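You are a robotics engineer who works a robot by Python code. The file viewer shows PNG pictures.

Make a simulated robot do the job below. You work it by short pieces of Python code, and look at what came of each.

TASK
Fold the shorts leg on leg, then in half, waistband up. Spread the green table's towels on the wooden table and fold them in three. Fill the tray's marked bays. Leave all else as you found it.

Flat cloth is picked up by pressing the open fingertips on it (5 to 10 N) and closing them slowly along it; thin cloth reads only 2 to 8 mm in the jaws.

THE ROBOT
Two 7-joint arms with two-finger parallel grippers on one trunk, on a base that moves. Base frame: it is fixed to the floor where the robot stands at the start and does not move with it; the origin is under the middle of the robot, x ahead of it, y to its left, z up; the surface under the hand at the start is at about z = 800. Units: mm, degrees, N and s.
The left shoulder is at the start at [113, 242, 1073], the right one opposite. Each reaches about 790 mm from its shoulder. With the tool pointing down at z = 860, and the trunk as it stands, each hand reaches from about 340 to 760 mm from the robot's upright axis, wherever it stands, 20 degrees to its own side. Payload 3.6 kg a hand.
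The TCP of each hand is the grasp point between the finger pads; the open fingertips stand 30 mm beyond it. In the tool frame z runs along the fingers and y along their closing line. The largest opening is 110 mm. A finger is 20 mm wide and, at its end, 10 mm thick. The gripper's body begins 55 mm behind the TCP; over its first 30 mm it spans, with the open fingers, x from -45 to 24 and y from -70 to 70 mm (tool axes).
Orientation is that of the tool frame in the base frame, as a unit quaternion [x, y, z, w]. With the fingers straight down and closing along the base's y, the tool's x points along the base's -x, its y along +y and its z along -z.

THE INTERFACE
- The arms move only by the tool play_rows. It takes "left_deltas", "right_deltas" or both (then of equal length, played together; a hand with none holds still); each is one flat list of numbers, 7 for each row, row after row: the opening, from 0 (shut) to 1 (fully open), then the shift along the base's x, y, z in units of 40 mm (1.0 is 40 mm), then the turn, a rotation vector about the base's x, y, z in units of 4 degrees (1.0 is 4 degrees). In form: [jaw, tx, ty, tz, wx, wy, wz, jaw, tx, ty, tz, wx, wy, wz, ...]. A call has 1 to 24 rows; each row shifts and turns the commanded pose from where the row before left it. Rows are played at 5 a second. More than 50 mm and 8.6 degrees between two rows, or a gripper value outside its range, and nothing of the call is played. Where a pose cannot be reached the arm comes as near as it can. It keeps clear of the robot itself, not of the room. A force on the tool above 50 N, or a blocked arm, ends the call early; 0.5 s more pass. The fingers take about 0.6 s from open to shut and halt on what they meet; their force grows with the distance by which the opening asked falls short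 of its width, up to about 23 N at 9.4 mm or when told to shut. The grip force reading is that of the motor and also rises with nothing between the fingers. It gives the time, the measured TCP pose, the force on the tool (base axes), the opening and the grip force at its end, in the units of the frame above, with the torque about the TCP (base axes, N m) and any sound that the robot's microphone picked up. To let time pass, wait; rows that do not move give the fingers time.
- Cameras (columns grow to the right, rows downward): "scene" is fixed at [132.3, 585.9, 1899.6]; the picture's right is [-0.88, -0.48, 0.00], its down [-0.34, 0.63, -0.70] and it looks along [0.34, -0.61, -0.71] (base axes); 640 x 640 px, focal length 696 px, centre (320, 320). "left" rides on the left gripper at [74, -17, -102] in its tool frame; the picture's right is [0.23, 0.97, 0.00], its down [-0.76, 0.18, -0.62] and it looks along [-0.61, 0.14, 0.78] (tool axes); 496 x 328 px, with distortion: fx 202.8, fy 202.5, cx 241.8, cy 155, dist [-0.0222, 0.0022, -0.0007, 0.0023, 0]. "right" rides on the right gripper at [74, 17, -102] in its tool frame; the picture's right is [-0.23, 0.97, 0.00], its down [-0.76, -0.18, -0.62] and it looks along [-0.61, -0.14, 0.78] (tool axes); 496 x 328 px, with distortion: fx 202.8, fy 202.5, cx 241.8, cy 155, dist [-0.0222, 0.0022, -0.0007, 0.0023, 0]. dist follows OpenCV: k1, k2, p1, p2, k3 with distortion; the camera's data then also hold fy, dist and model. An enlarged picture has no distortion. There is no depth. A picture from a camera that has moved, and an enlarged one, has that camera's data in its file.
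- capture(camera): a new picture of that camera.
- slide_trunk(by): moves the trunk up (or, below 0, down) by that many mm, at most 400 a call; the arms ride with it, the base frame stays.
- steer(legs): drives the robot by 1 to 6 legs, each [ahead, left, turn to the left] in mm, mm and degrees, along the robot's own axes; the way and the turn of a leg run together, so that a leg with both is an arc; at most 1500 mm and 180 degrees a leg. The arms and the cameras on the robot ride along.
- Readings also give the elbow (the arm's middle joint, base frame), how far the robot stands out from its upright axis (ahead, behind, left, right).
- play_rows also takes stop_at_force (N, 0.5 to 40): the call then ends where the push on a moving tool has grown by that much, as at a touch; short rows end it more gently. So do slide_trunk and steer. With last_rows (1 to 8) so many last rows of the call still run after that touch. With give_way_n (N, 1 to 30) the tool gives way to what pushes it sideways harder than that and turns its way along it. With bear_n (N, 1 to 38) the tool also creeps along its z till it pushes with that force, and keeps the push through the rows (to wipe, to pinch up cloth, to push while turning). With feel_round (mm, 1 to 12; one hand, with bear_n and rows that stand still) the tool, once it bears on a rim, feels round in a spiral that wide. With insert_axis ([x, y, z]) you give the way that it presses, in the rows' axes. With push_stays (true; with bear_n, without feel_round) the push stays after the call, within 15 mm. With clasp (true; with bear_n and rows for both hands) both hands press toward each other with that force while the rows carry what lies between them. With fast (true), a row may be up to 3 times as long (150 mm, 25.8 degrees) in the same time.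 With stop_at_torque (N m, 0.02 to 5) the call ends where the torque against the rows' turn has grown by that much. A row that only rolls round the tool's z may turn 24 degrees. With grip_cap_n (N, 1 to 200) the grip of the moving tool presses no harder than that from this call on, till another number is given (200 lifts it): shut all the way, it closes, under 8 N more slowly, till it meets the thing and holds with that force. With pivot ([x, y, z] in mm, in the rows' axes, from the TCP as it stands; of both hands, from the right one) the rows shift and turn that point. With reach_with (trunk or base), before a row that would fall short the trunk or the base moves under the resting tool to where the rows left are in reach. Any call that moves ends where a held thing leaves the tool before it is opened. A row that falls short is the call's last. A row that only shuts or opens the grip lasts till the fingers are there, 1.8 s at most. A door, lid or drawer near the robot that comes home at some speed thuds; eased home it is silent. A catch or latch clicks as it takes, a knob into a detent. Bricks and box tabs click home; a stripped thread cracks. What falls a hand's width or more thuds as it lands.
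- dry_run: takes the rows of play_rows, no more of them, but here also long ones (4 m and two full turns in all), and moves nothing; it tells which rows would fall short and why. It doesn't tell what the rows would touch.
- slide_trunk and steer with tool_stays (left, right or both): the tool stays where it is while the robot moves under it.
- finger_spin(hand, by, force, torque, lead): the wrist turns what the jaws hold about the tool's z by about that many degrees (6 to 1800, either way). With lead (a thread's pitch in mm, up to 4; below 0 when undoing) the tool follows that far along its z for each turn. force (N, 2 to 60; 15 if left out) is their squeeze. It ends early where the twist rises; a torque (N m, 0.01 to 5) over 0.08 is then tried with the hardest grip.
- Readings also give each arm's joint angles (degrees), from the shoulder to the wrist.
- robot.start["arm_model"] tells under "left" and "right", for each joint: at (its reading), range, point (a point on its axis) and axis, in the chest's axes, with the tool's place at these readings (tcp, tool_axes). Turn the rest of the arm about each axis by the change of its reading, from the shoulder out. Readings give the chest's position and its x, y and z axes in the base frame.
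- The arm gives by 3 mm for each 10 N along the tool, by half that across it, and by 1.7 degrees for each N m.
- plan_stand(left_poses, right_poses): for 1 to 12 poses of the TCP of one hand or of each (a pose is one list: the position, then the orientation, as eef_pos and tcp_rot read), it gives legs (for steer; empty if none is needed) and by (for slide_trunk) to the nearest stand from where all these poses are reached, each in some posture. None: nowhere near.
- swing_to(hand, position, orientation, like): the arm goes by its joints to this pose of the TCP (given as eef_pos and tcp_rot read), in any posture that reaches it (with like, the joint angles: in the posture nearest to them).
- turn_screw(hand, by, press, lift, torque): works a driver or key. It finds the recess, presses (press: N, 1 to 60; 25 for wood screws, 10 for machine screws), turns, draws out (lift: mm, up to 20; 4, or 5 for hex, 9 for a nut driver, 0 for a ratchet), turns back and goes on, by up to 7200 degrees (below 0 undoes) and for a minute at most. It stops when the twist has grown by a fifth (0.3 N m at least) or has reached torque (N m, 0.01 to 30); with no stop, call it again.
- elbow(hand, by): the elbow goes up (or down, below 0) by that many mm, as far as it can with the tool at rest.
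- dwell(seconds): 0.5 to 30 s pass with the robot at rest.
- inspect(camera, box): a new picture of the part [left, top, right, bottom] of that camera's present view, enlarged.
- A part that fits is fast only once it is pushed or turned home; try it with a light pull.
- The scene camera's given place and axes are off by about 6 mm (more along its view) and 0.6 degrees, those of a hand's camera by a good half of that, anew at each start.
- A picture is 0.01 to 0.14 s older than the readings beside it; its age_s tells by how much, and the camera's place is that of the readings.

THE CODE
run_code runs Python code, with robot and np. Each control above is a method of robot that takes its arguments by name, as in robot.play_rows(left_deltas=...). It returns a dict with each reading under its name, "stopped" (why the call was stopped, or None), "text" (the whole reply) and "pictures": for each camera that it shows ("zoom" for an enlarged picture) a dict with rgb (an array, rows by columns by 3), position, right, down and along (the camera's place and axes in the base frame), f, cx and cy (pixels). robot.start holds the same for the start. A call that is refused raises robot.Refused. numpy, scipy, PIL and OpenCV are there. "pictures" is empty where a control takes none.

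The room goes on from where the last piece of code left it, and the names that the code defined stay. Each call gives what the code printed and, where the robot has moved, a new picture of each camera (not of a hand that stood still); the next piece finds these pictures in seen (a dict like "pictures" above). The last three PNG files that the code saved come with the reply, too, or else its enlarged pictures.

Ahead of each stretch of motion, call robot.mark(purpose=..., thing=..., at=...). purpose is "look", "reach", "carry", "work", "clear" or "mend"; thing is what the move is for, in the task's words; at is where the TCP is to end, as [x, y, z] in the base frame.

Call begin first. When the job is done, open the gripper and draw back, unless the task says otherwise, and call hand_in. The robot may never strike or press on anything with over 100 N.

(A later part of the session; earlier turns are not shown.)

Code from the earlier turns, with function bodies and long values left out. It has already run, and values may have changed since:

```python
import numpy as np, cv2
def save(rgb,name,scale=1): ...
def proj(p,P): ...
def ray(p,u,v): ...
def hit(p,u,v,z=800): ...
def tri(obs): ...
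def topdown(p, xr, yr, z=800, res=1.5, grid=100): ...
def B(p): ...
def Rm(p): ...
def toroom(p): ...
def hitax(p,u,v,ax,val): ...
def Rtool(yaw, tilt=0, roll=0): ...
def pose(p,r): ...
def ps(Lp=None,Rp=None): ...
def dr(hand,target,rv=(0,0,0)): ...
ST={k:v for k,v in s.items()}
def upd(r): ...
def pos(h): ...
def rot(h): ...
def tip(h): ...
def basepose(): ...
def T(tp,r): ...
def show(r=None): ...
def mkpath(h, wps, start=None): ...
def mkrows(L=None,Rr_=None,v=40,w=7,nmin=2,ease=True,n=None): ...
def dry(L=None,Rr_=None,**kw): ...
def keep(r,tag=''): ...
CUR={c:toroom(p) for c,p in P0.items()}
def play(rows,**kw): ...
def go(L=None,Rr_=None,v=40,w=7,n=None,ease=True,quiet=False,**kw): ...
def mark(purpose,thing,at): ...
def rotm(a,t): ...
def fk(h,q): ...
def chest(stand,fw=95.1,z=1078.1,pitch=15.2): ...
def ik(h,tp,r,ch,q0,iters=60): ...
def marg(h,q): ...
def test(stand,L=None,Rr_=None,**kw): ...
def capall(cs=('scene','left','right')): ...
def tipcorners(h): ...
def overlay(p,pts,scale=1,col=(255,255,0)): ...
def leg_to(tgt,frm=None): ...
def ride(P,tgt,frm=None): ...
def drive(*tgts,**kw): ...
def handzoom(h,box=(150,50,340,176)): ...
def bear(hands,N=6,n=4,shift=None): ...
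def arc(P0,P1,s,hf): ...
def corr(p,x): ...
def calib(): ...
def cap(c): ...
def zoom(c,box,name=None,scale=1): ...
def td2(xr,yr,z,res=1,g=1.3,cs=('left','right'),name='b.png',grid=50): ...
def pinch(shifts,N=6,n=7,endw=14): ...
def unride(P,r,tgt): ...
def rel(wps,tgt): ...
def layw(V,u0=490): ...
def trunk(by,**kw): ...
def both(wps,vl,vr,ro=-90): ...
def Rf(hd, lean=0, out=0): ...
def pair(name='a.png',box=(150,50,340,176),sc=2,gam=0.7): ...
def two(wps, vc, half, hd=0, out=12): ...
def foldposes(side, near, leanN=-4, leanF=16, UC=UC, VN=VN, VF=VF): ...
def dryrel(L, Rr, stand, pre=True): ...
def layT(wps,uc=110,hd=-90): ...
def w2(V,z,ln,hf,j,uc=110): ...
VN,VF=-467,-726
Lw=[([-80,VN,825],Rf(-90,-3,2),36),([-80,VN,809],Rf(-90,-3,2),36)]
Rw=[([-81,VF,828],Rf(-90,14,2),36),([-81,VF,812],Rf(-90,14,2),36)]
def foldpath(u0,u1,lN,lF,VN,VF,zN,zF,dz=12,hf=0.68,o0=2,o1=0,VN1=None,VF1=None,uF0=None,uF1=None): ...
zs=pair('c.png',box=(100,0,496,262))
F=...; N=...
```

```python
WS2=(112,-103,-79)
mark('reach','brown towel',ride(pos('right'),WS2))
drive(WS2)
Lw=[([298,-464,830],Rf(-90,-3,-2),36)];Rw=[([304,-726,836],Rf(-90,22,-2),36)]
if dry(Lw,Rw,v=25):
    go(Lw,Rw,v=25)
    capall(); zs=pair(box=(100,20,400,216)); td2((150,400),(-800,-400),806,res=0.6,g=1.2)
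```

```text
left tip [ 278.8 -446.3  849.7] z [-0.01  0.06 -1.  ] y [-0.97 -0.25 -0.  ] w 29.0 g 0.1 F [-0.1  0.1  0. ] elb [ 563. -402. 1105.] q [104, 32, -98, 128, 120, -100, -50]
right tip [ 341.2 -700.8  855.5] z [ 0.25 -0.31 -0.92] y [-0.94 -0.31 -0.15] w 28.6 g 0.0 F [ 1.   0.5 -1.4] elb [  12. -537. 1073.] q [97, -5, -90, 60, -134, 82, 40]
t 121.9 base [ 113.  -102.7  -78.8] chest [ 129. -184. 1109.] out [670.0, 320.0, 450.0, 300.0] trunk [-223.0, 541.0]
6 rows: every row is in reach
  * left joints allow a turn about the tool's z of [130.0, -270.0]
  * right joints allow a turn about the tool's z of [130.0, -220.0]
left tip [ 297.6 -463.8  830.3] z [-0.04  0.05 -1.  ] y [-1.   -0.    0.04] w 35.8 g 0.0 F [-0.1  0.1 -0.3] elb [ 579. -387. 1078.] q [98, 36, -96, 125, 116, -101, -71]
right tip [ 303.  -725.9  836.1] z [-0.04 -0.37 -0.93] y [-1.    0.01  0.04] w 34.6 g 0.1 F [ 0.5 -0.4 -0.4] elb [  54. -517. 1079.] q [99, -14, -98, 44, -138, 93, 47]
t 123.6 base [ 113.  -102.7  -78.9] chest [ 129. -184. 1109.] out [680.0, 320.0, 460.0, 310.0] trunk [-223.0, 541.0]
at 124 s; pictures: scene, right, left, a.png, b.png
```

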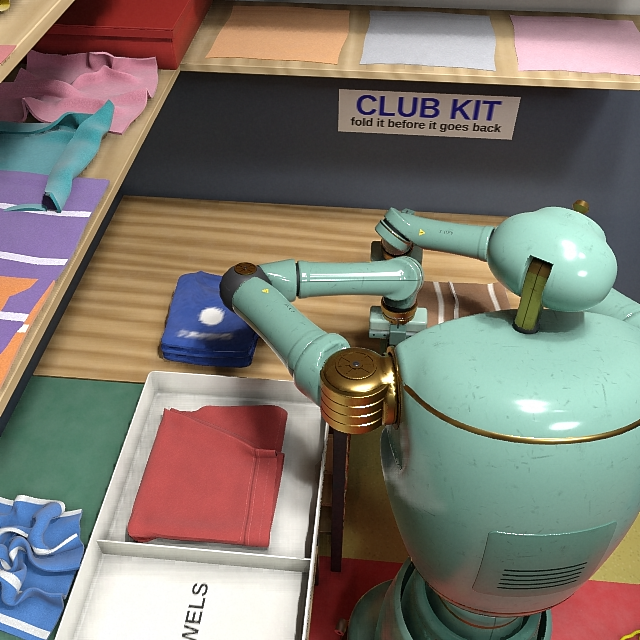

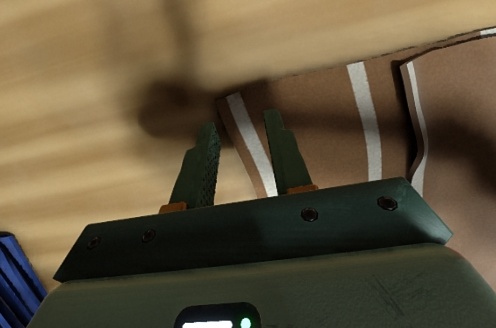

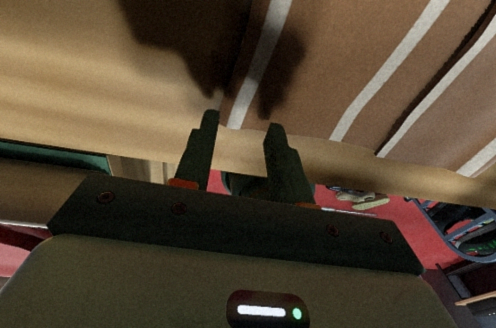

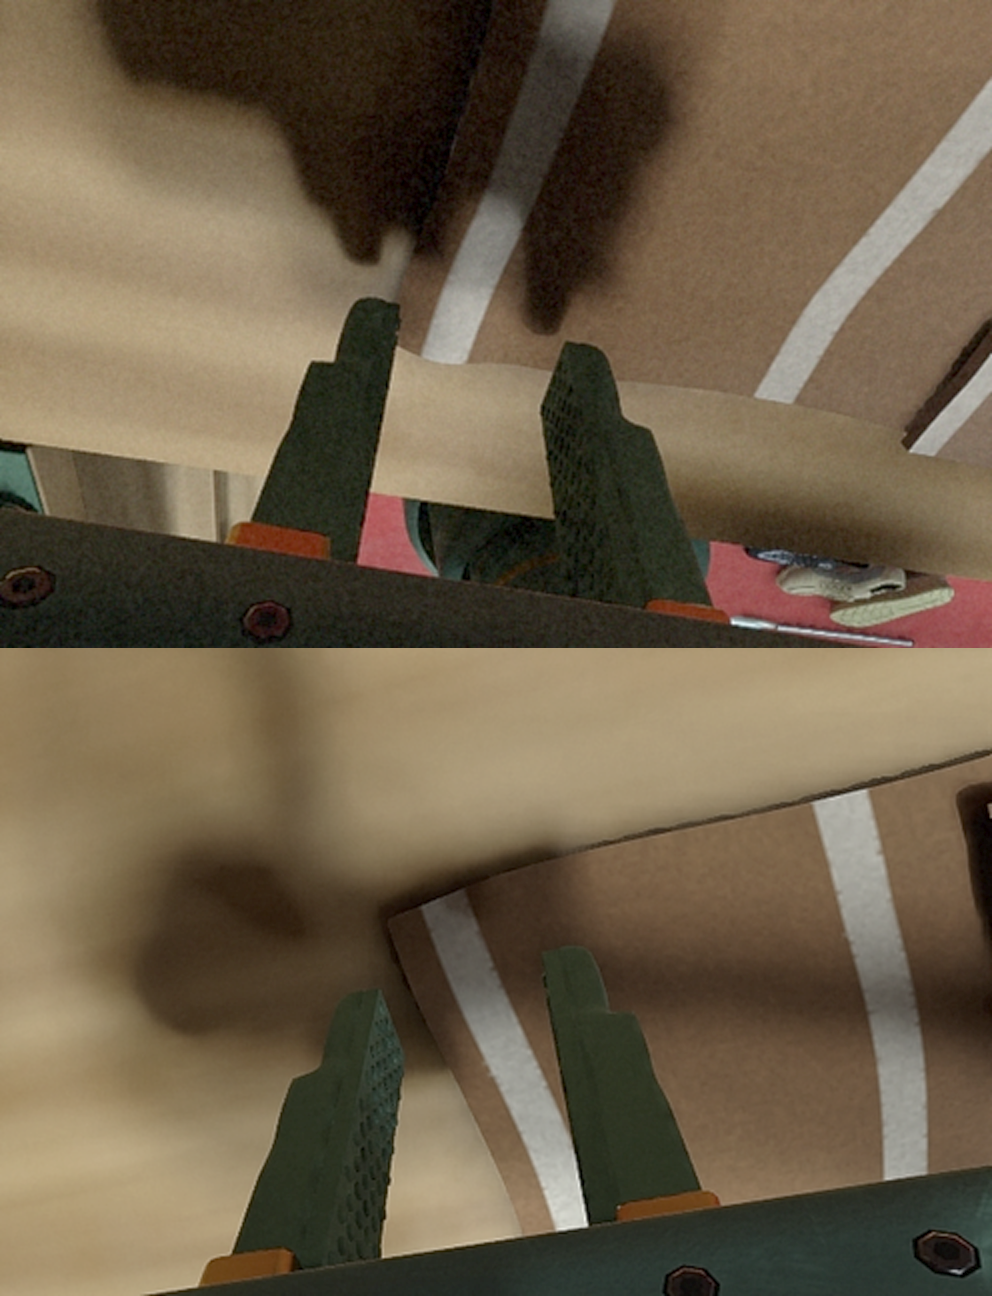

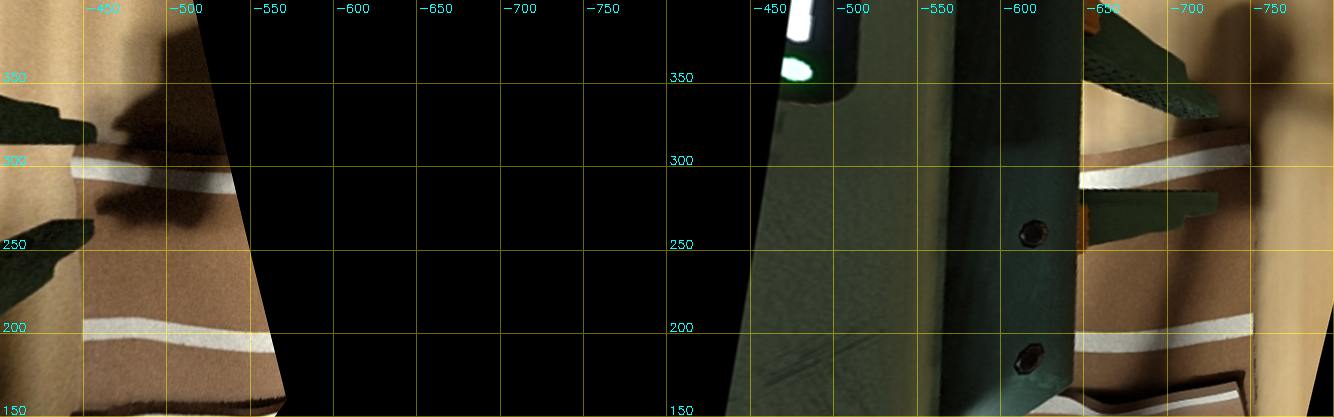

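```python
Lw=[([297.5,-464,807.5],None,36)];Rw=[([306.5,-727,813],None,36)]
mark('reach','brown towel',T(Rw[-1][0],rot('right'))); go(Lw,Rw,v=15,quiet=True)
r=bear(['left','right'],6,3); show(r)
mark('work','brown towel',pos('right')+[-14,0,0])
r=pinch({'left':[-14,0,0],'right':[-14,0,0]},N=6,n=5,endw=14); show(r)
zs=pair(box=(150,50,340,176))
if min(ST['left_width'],ST['right_width'])>2.5:
    N,F=foldpath(283,72,-3,20,-464,-727,805,812,dz=19,o0=-2,VN1=-466,VF1=-727,uF0=292,uF1=82)
    if dry(N,F,v=24):
        mark('work','brown towel',T(*F[-1][:2])); go(N,F,v=24)
        zs=pair('c.png',box=(100,0,400,196))
```

```text
* left_mean force [0.35, -0.9, 2.38]
  * right_mean force [0.3, -0.31, 1.16]
  * left joints allow a turn about the tool's z of [130.0, -270.0]
  * right joints allow a turn about the tool's z of [130.0, -220.0]
left tip [ 296.9 -463.2  805.2] z [-0.04  0.05 -1.  ] y [-1.   -0.    0.04] w 36.0 g 0.3 F [ 0.7 -1.3  4.2] elb [ 578. -385. 1060.] q [94, 36, -96, 124, 111, -100, -72]
right tip [ 306.7 -728.2  809.3] z [-0.04 -0.37 -0.93] y [-1.    0.01  0.04] w 34.7 g 0.5 F [-0.5  0.9  5.1] elb [  66. -507. 1061.] q [95, -17, -98, 38, -138, 89, 46]
t 125.3 base [ 113.  -102.7  -78.9] chest [ 128. -183. 1110.] out [680.0, 320.0, 460.0, 310.0] trunk [-223.0, 541.0]
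  * left joints allow a turn about the tool's z of [110.0, -270.0]
  * right joints allow a turn about the tool's z of [130.0, -230.0]
left tip [ 283.3 -463.6  805. ] z [-0.03  0.05 -1.  ] y [-1.   -0.01  0.03] w 4.6 g 19.9 F [1.5 0.2 6.4] elb [ 567. -395. 1060.] q [94, 34, -97, 123, 112, -100, -70]
right tip [ 293.  -728.6  810.9] z [-0.03 -0.38 -0.92] y [-1.    0.01  0.03] w 3.5 g 11.3 F [ 1.1 -0.5  7. ] elb [  42. -522. 1064.] q [96, -12, -99, 47, -139, 89, 49]
t 126.9 base [ 113.  -102.8  -78.9] chest [ 129. -183. 1109.] out [680.0, 320.0, 450.0, 300.0] trunk [-223.0, 541.0]
14 rows: every row is in reach
  * left joints allow a turn about the tool's z of [140.0, -260.0]
  * right joints allow a turn about the tool's z of [130.0, -240.0]
left tip [  71.1 -466.4  821.5] z [ 0.    0.05 -1.  ] y [-1.  0. -0.] w 4.8 g 14.9 F [ 0.3 -0.1  1. ] elb [ 357. -468. 1084.] q [100, -8, -99, 96, 119, -98, -56]
right tip [  81.1 -727.3  827.1] z [ 0.   -0.34 -0.94] y [-1.  0. -0.] w 3.2 g 14.2 F [ 0.6 -0.5  0.5] elb [-185. -550. 1086.] q [100, 31, -99, 94, -140, 90, 53]
t 130.3 base [ 113.  -102.7  -78.9] chest [ 129. -184. 1109.] out [650.0, 320.0, 300.0, 440.0] trunk [-223.0, 541.0]
at 130 s; pictures: scene, right, left, a.png, c.png
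```

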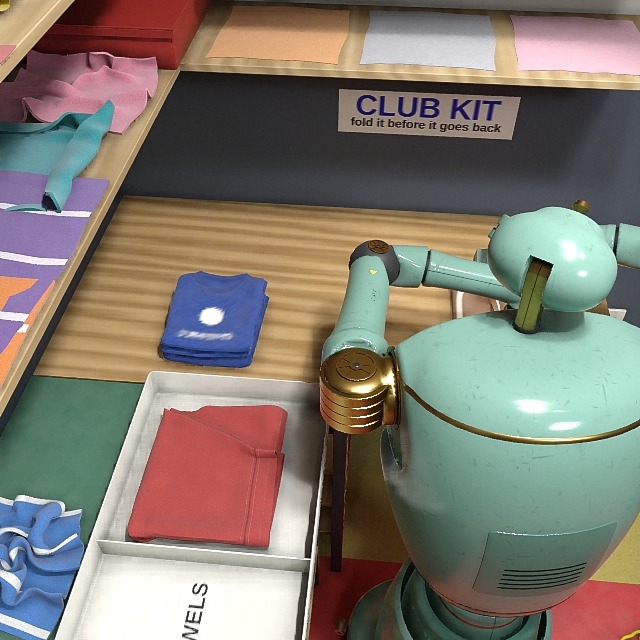

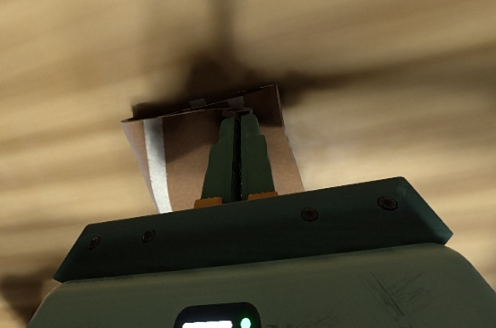

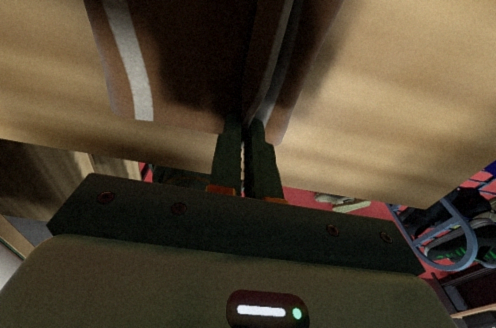

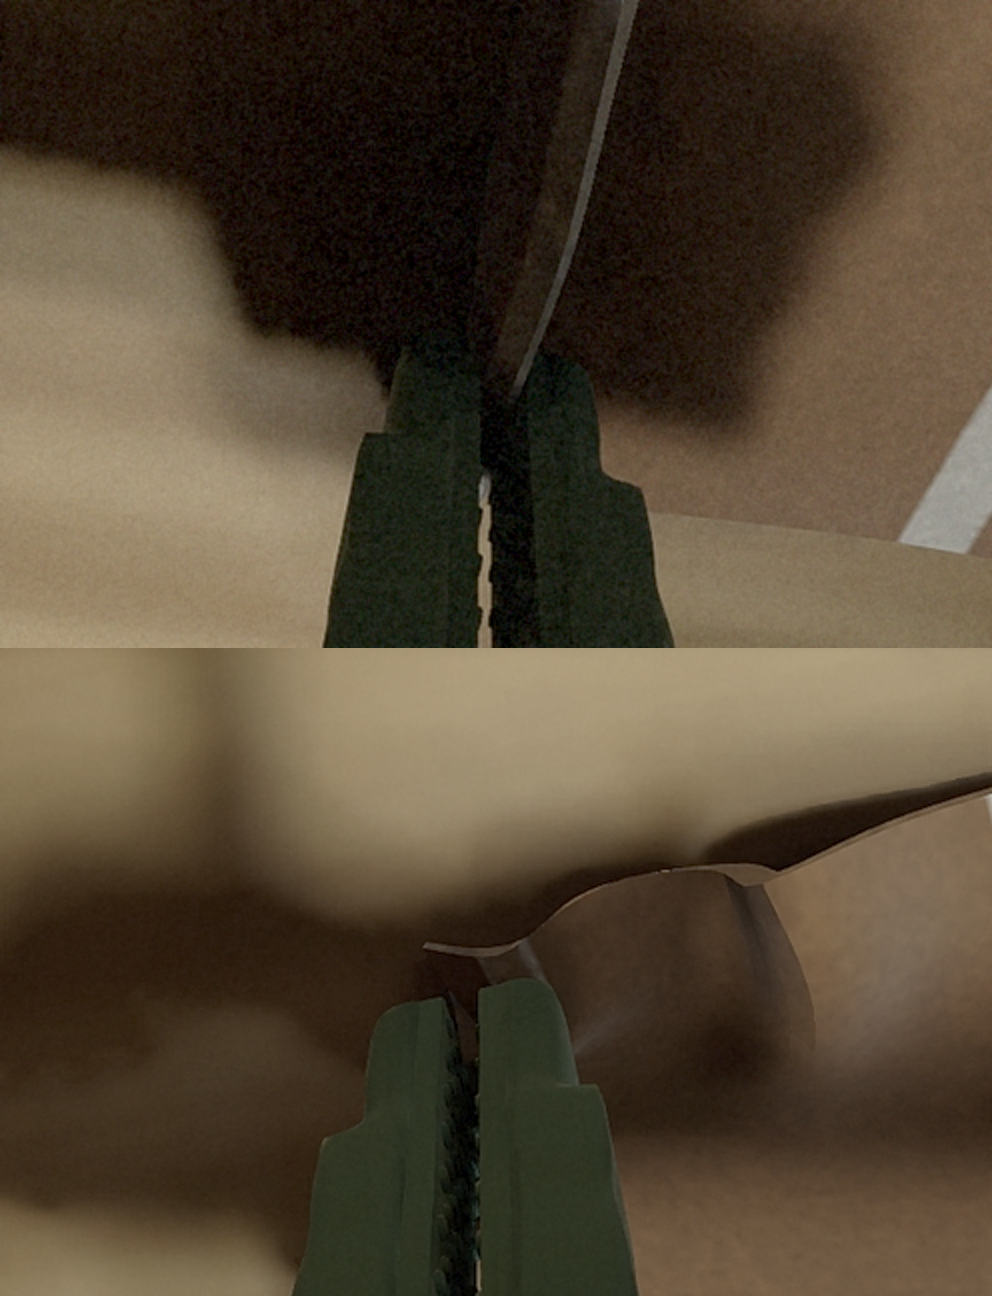

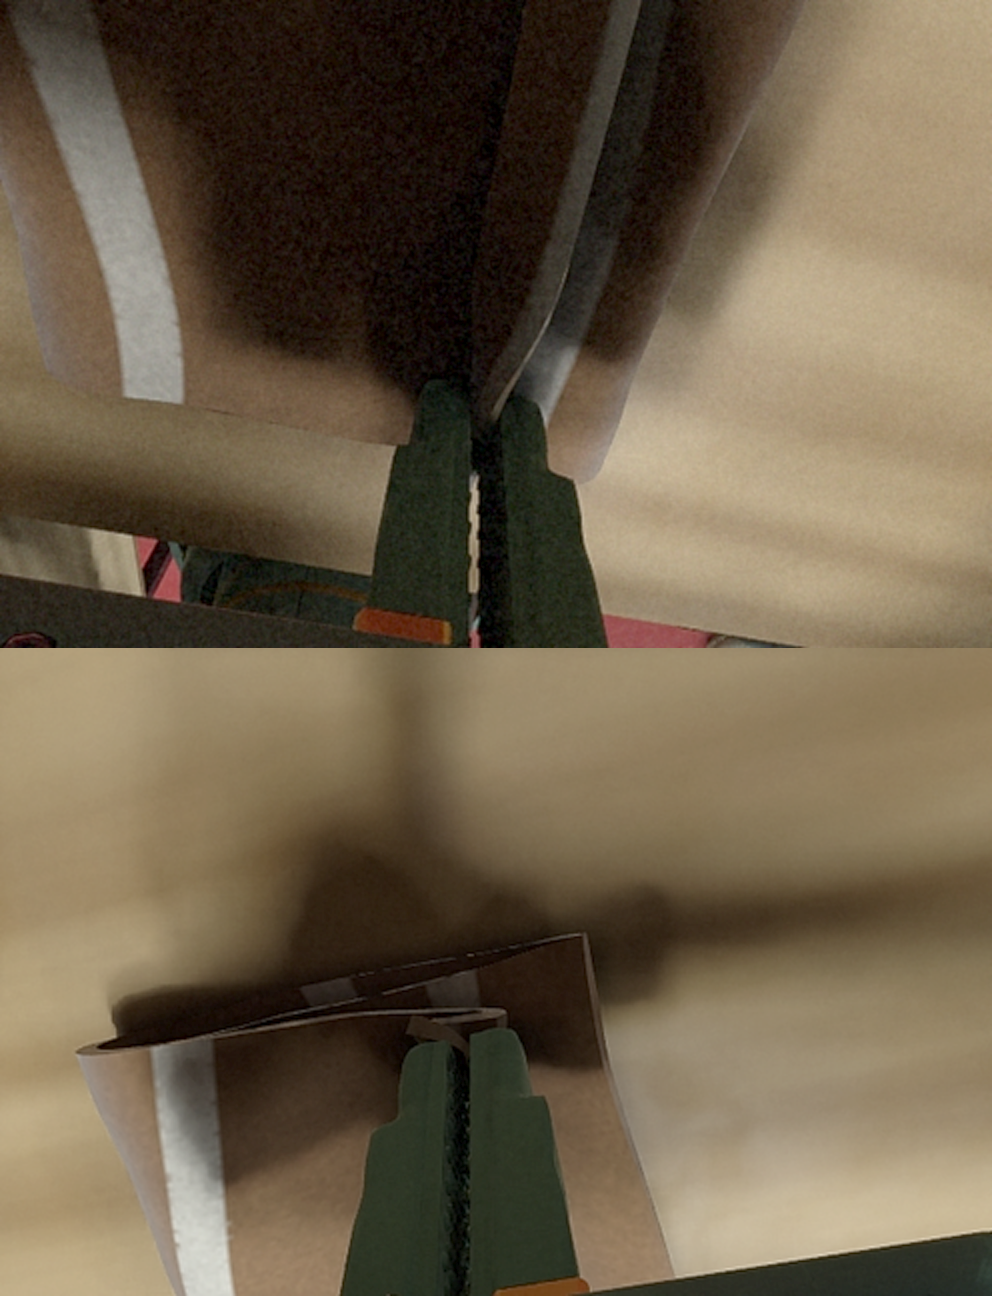

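```python
for nm,z,uv,h in[('F2 near',zs[0],(47,370),818),('F1 near',zs[0],(600,470),813),('F2 far',zs[1],(77,1052-648),820),('F1 far',zs[1],(585,935-648),815),('curl far',zs[1],(507,1015-648),826),('B edge far',zs[1],(410,1025-648),840)]:
    print(nm,hit(z,uv[0]/2,uv[1]/2,h).round())
```

```text
F2 near [ 167. -453.  818.]
F1 near [  33. -452.  813.]
F2 far [ 179. -749.  820.]
F1 far [  50. -749.  815.]
curl far [  71. -736.  826.]
B edge far [  90. -740.  840.]
at 130 s; pictures: none, as the robot has not moved
```

```python
mark('clear','brown towel',T([50,-727,860],rot('right')))
go([([60,-466,822],None,26),([26,-466,822],None,26),([22,-468,845],None,40),([48,-470,858],Rf(-90,-3,5),50)],[([70,-727,829],None,26),([42,-727,829],None,26),([38,-726,850],None,40),([64,-724,862],Rf(-90,14,5),50)],v=15)
capall(); zs=pair('a.png',box=(100,0,400,196)); td2((-30,250),(-800,-400),815,res=0.6,g=1.2)
```

```text
* left joints allow a turn about the tool's z of [150.0, -250.0]
  * right joints allow a turn about the tool's z of [150.0, -220.0]
left tip [  48.4 -470.1  858.3] z [ 0.09  0.05 -0.99] y [-1.    0.   -0.09] w 51.0 g 0.0 F [ 0.   0.  -0.2] elb [ 316. -465. 1117.] q [106, -16, -97, 88, 129, -105, -55]
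right tip [  64.4 -724.2  862.1] z [ 0.08 -0.24 -0.97] y [-1.   -0.02 -0.08] w 51.2 g 0.0 F [ 0.6 -0.  -0.7] elb [-212. -543. 1100.] q [102, 36, -94, 95, -130, 91, 44]
t 132.7 base [ 113.  -102.7  -78.9] chest [ 128. -184. 1109.] out [660.0, 320.0, 310.0, 470.0] trunk [-223.0, 541.0]
at 133 s; pictures: scene, right, left, a.png, b.png
```

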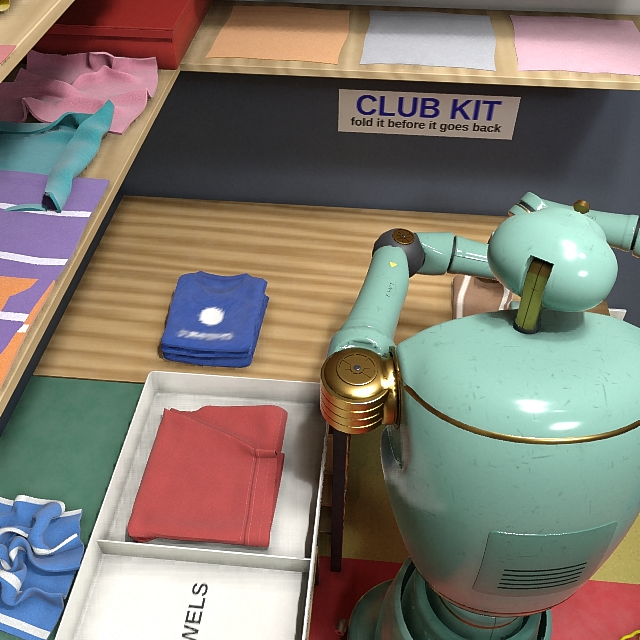

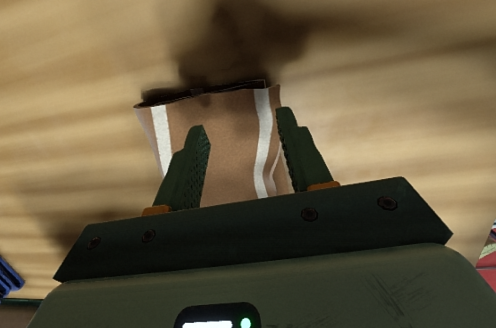

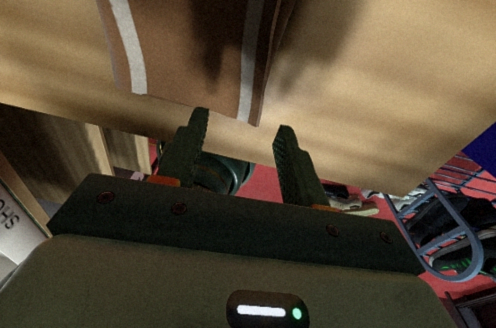

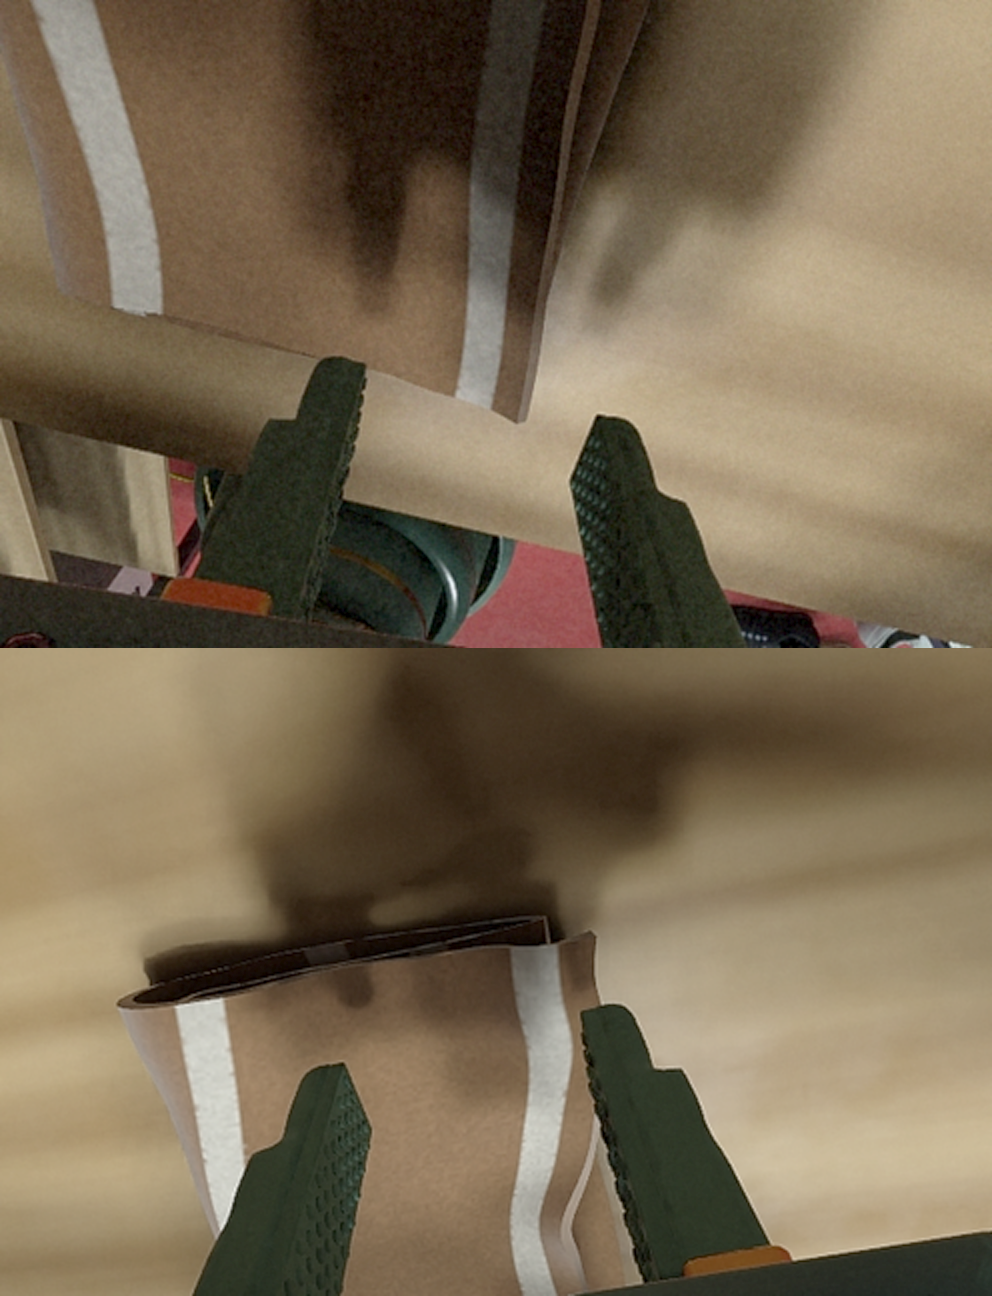

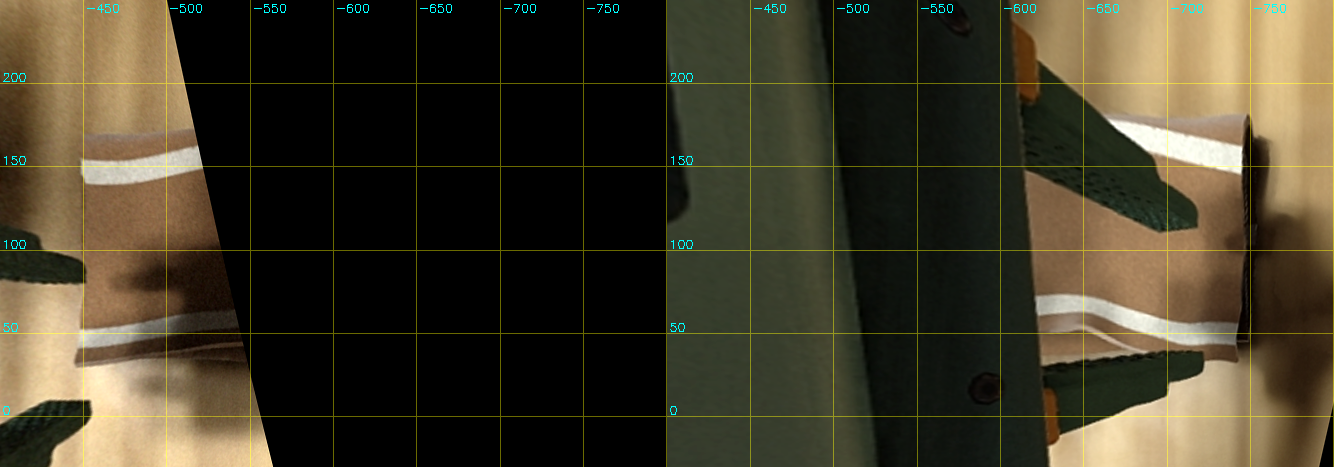

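```python
Lw=[([52,-478,832],Rf(-90,-3,5),48),([52,-478,812],None,48)];Rw=[([56,-717,838],Rf(-90,12,5),50),([56,-717,817],None,50)]
if dry(Lw,Rw,v=20):
    mark('reach','brown towel',T(Rw[-1][0],rot('right'))); go(Lw,Rw,v=20,quiet=True)
    r=bear(['left','right'],7,4); show(r)
    zs=pair('b.png',box=(150,50,340,176))
    mark('work','brown towel',pos('right')+[17,0,0])
    r=pinch({'left':[17,0,0],'right':[17,0,0]},N=7,n=6,endw=18); show(r)
    zs=pair(box=(150,50,340,176))
```

```text
5 rows: every row is in reach
  * left_mean force [0.24, -0.77, 2.92]
  * right_mean force [-0.5, 1.02, 2.47]
  * left joints allow a turn about the tool's z of [140.0, -240.0]
  * right joints allow a turn about the tool's z of [150.0, -230.0]
left tip [  52.  -477.1  808.2] z [ 0.09  0.05 -0.99] y [-1.    0.   -0.09] w 48.0 g 0.1 F [-0.3 -0.7  4.5] elb [ 316. -464. 1081.] q [99, -16, -101, 86, 122, -102, -58]
right tip [  56.  -717.9  812.7] z [ 0.09 -0.2  -0.97] y [-1.   -0.02 -0.09] w 50.1 g 0.1 F [-0.4  1.6  4.2] elb [-217. -539. 1072.] q [96, 37, -95, 94, -130, 86, 45]
t 135.9 base [ 112.9 -102.7  -78.9] chest [ 128. -183. 1109.] out [650.0, 320.0, 310.0, 470.0] trunk [-223.0, 541.0]
  * left joints allow a turn about the tool's z of [140.0, -250.0]
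  * right joints allow a turn about the tool's z of [150.0, -230.0]
left tip [  70.1 -477.3  809. ] z [ 0.09  0.05 -0.99] y [-1.    0.   -0.09] w 15.8 g 13.1 F [ 0.8 -2.6  8.5] elb [ 333. -466. 1083.] q [100, -12, -101, 90, 121, -102, -57]
right tip [  74.  -718.3  814.5] z [ 0.1  -0.21 -0.97] y [-1.   -0.02 -0.09] w 9.4 g 14.3 F [0.9 2.7 8.4] elb [-203. -544. 1072.] q [96, 34, -94, 92, -130, 86, 46]
t 138.3 base [ 113.  -102.7  -78.9] chest [ 129. -183. 1109.] out [660.0, 320.0, 310.0, 460.0] trunk [-223.0, 541.0]
at 138 s; pictures: scene, right, left, b.png, a.png
```

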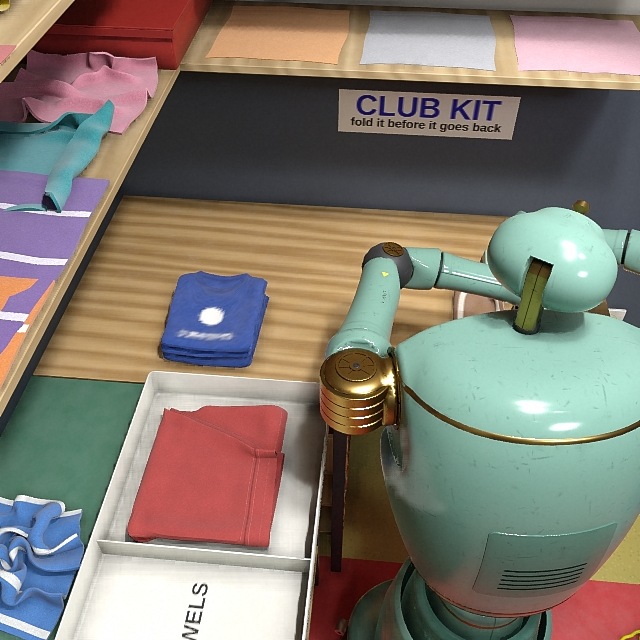

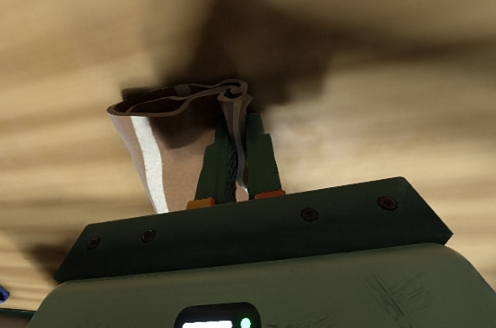

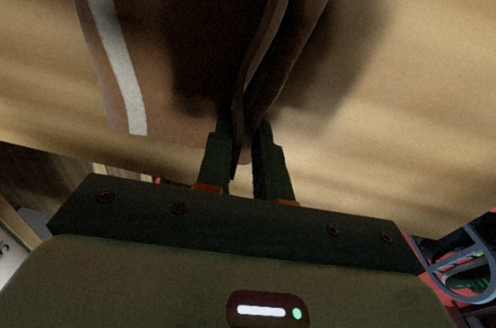

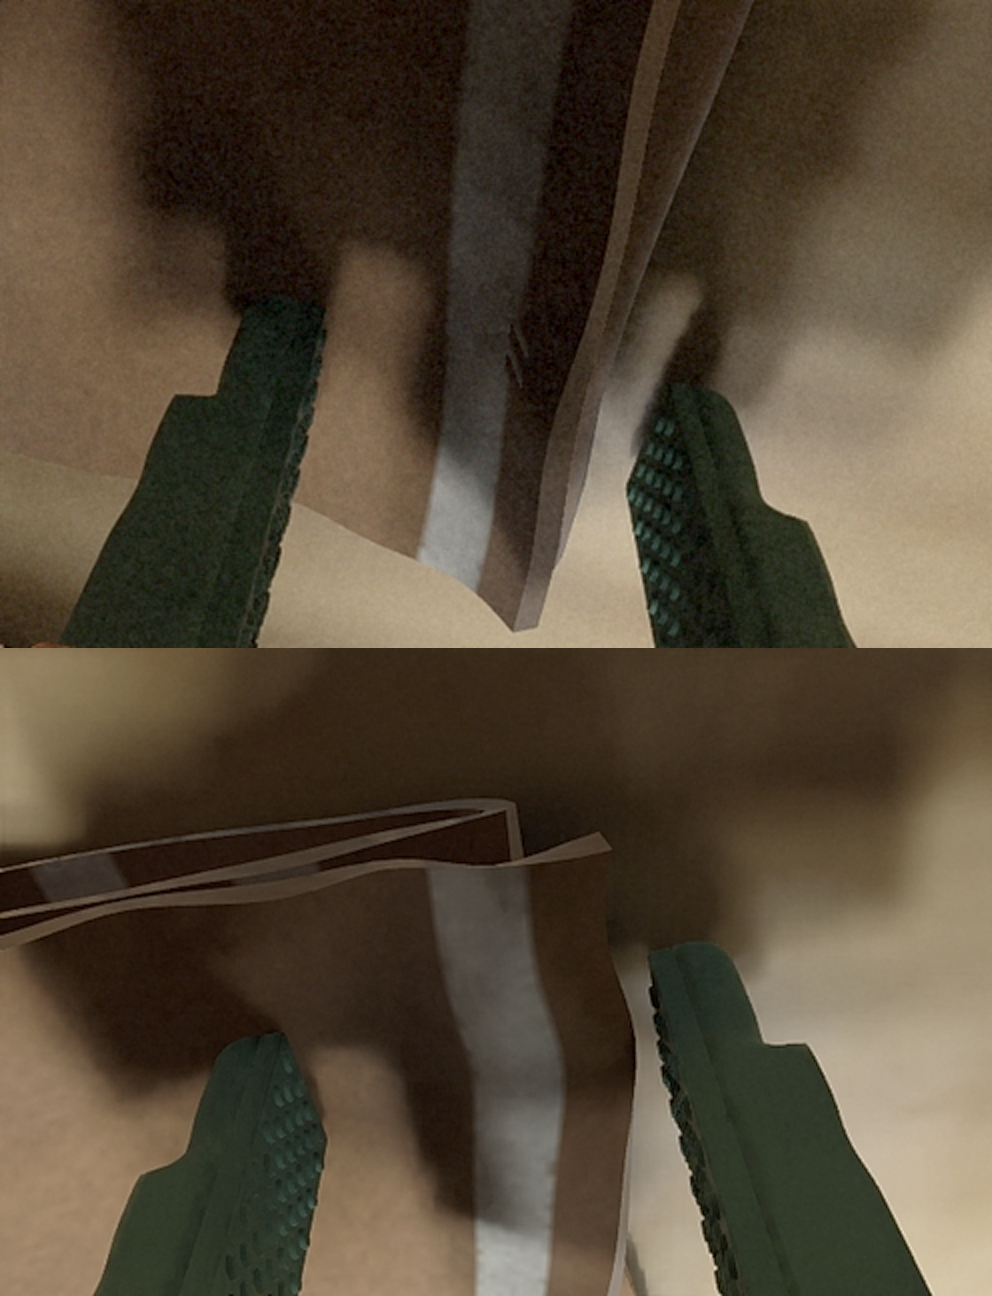

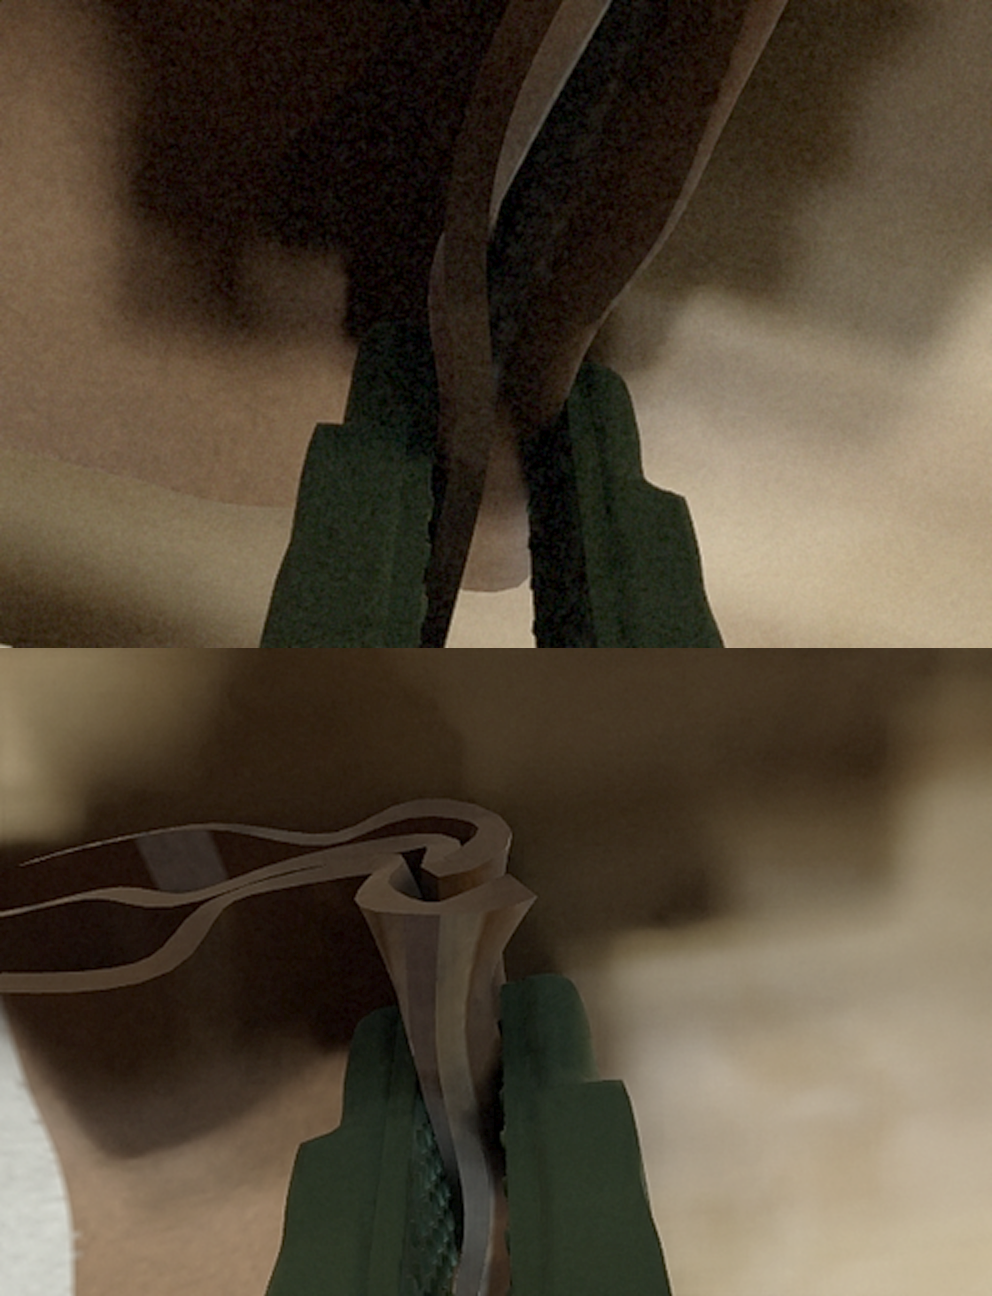

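```python
TS2=(130,55,3)
def bayw(wps,un=481,uf=721):
    N=[([un,V,z],Rf(0,-6,o),0) for V,z,o,lf in wps]; F=[([uf,V,z+4],Rf(0,lf,o),0) for V,z,o,lf in wps]
    return N,F
BW=[(165,995,0,18),(165,915,0,18),(130,880,3,15),(70,822,8,12),(40,822,8,12)]
print(dryrel(*bayw(BW),TS2))
print(dryrel([([825,125,808],Rf(0,12,-4))],[([850,-65,808],Rf(0,16,4))],TS2))
N,F=bayw(BW[:1])
Lw=[([85,-477,850],Rf(-90,-3,3),0),([130,-477,920],Rf(-90,-4,0),0)]+rel(N,TS2); Rw=[([89,-718,855],Rf(-90,12,3),0),([134,-718,924],Rf(-90,14,0),0)]+rel(F,TS2)
print([np.round(w[0]) for w in Lw+Rw])
dry(Lw,Rw,v=30)
```

```text
left hand would fall short: row 1 (row 1: joint 5 at its end (1 is at the shoulder); short by 16.0 mm and 0.0 degrees; another posture of the arm reaches the last pose; with reach_with the robot looks for a place from which the rows are in reach)
every row is in reach
[array([  85, -477,  850]), array([ 130, -477,  920]), array([ 271., -435.,  995.]), array([  89, -718,  855]), array([ 134, -718,  924]), array([ 305., -672.,  999.])]
13 rows: every row is in reach
at 138 s; pictures: scene
```

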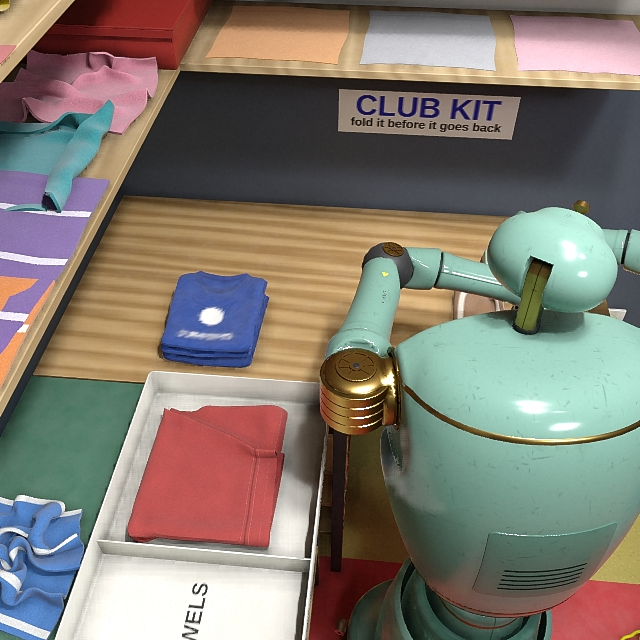

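```python
mark('carry','brown towel',T(*Rw[-1][:2])); go(Lw,Rw,v=28)
capall(); zs=pair(box=(60,0,440,250)); zsn=zoom('scene',[300,180,520,400],'c.png')
```

```text
* left joints allow a turn about the tool's z of [140.0, -270.0]
  * right joints allow a turn about the tool's z of [150.0, -210.0]
left tip [ 270.6 -435.   992.1] z [-0.02  0.11 -0.99] y [-0.99 -0.13  0.  ] w 15.0 g 13.0 F [-0.3 -1.  -0.2] elb [ 556. -390. 1202.] q [123, 31, -89, 124, 152, -109, -55]
right tip [ 304.1 -672.3  994.7] z [ 0.04 -0.31 -0.95] y [-0.99 -0.13  0.  ] w 8.2 g 14.8 F [ 0.   0.6 -1.1] elb [  19. -525. 1183.] q [118, -7, -93, 62, -125, 106, 39]
t 141.6 base [ 113.  -102.7  -78.9] chest [ 129. -184. 1109.] out [640.0, 320.0, 440.0, 300.0] trunk [-223.0, 541.0]
at 142 s; pictures: scene, right, left, a.png, c.png
```

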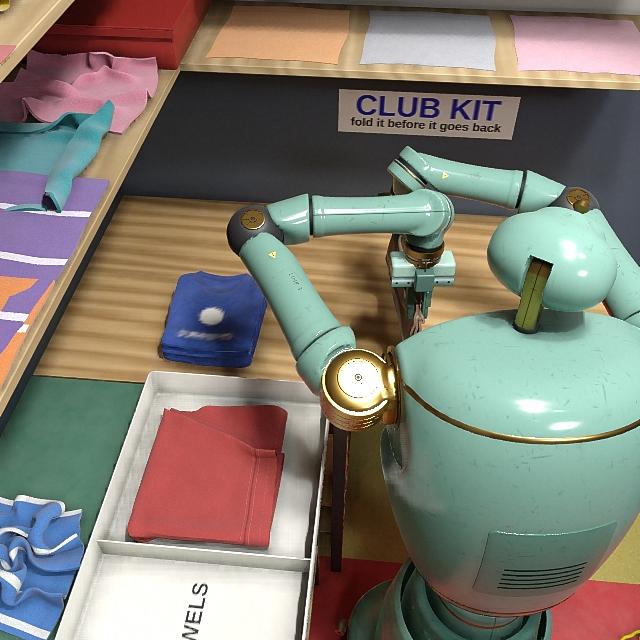

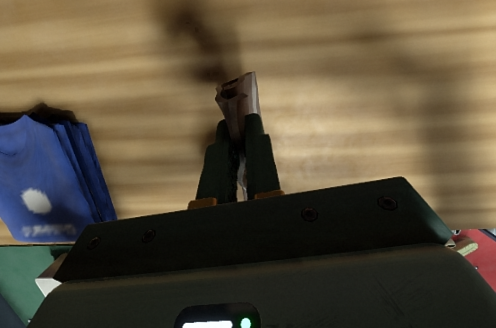

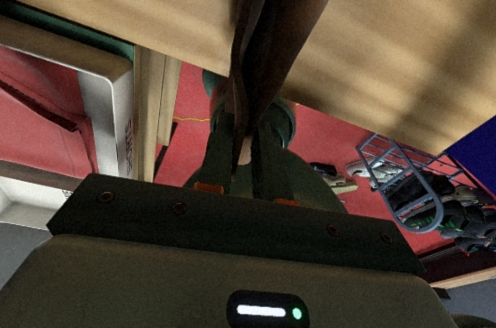

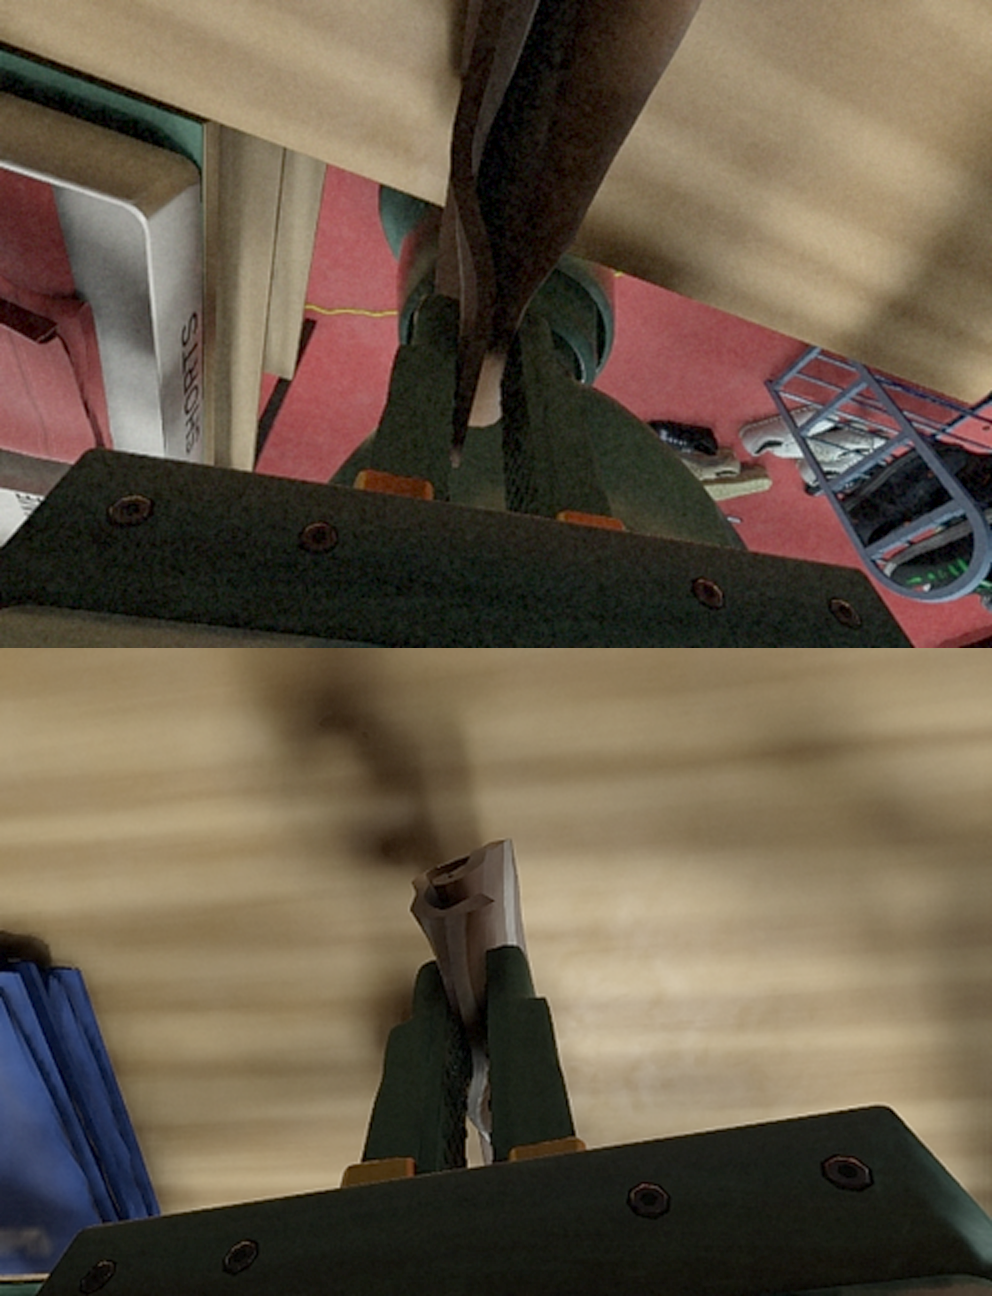

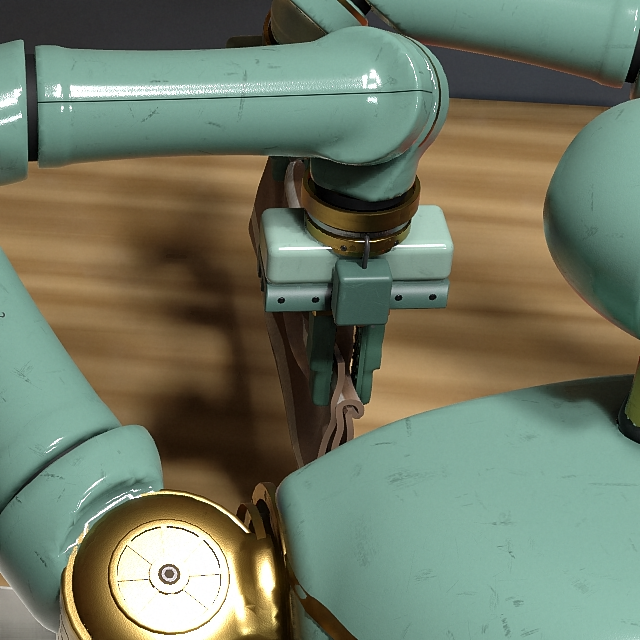

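```python
mark('carry','brown towel',ride(pos('right'),TS2))
drive((116,-24,-38),TS2)
capall(); zs=pair(box=(0,0,496,328)); zsn=zoom('scene',[20,380,280,640],'c.png')
td2((400,800),(-60,260),806,res=0.6,g=1.1)
```

```text
left tip [481.4 165.7 991.7] z [-0.11 -0.01 -0.99] y [-0.   -1.    0.01] w 10.9 g 12.4 F [ 1.1 -0.1 -0.6] elb [ 475.  454. 1200.] q [123, 32, -89, 124, 152, -109, -56]
right tip [721.5 166.3 994.5] z [ 0.31 -0.   -0.95] y [-0. -1.  0.] w 7.8 g 14.9 F [-1.   0.2 -0.8] elb [ 536.  -97. 1183.] q [118, -7, -93, 61, -125, 106, 38]
t 146.2 base [132.7  56.8   3.3] chest [ 213.   60. 1109.] out [640.0, 290.0, 440.0, 300.0] trunk [-223.0, 541.0]
at 147 s; pictures: scene, right, left, a.png, c.png, b.png
```

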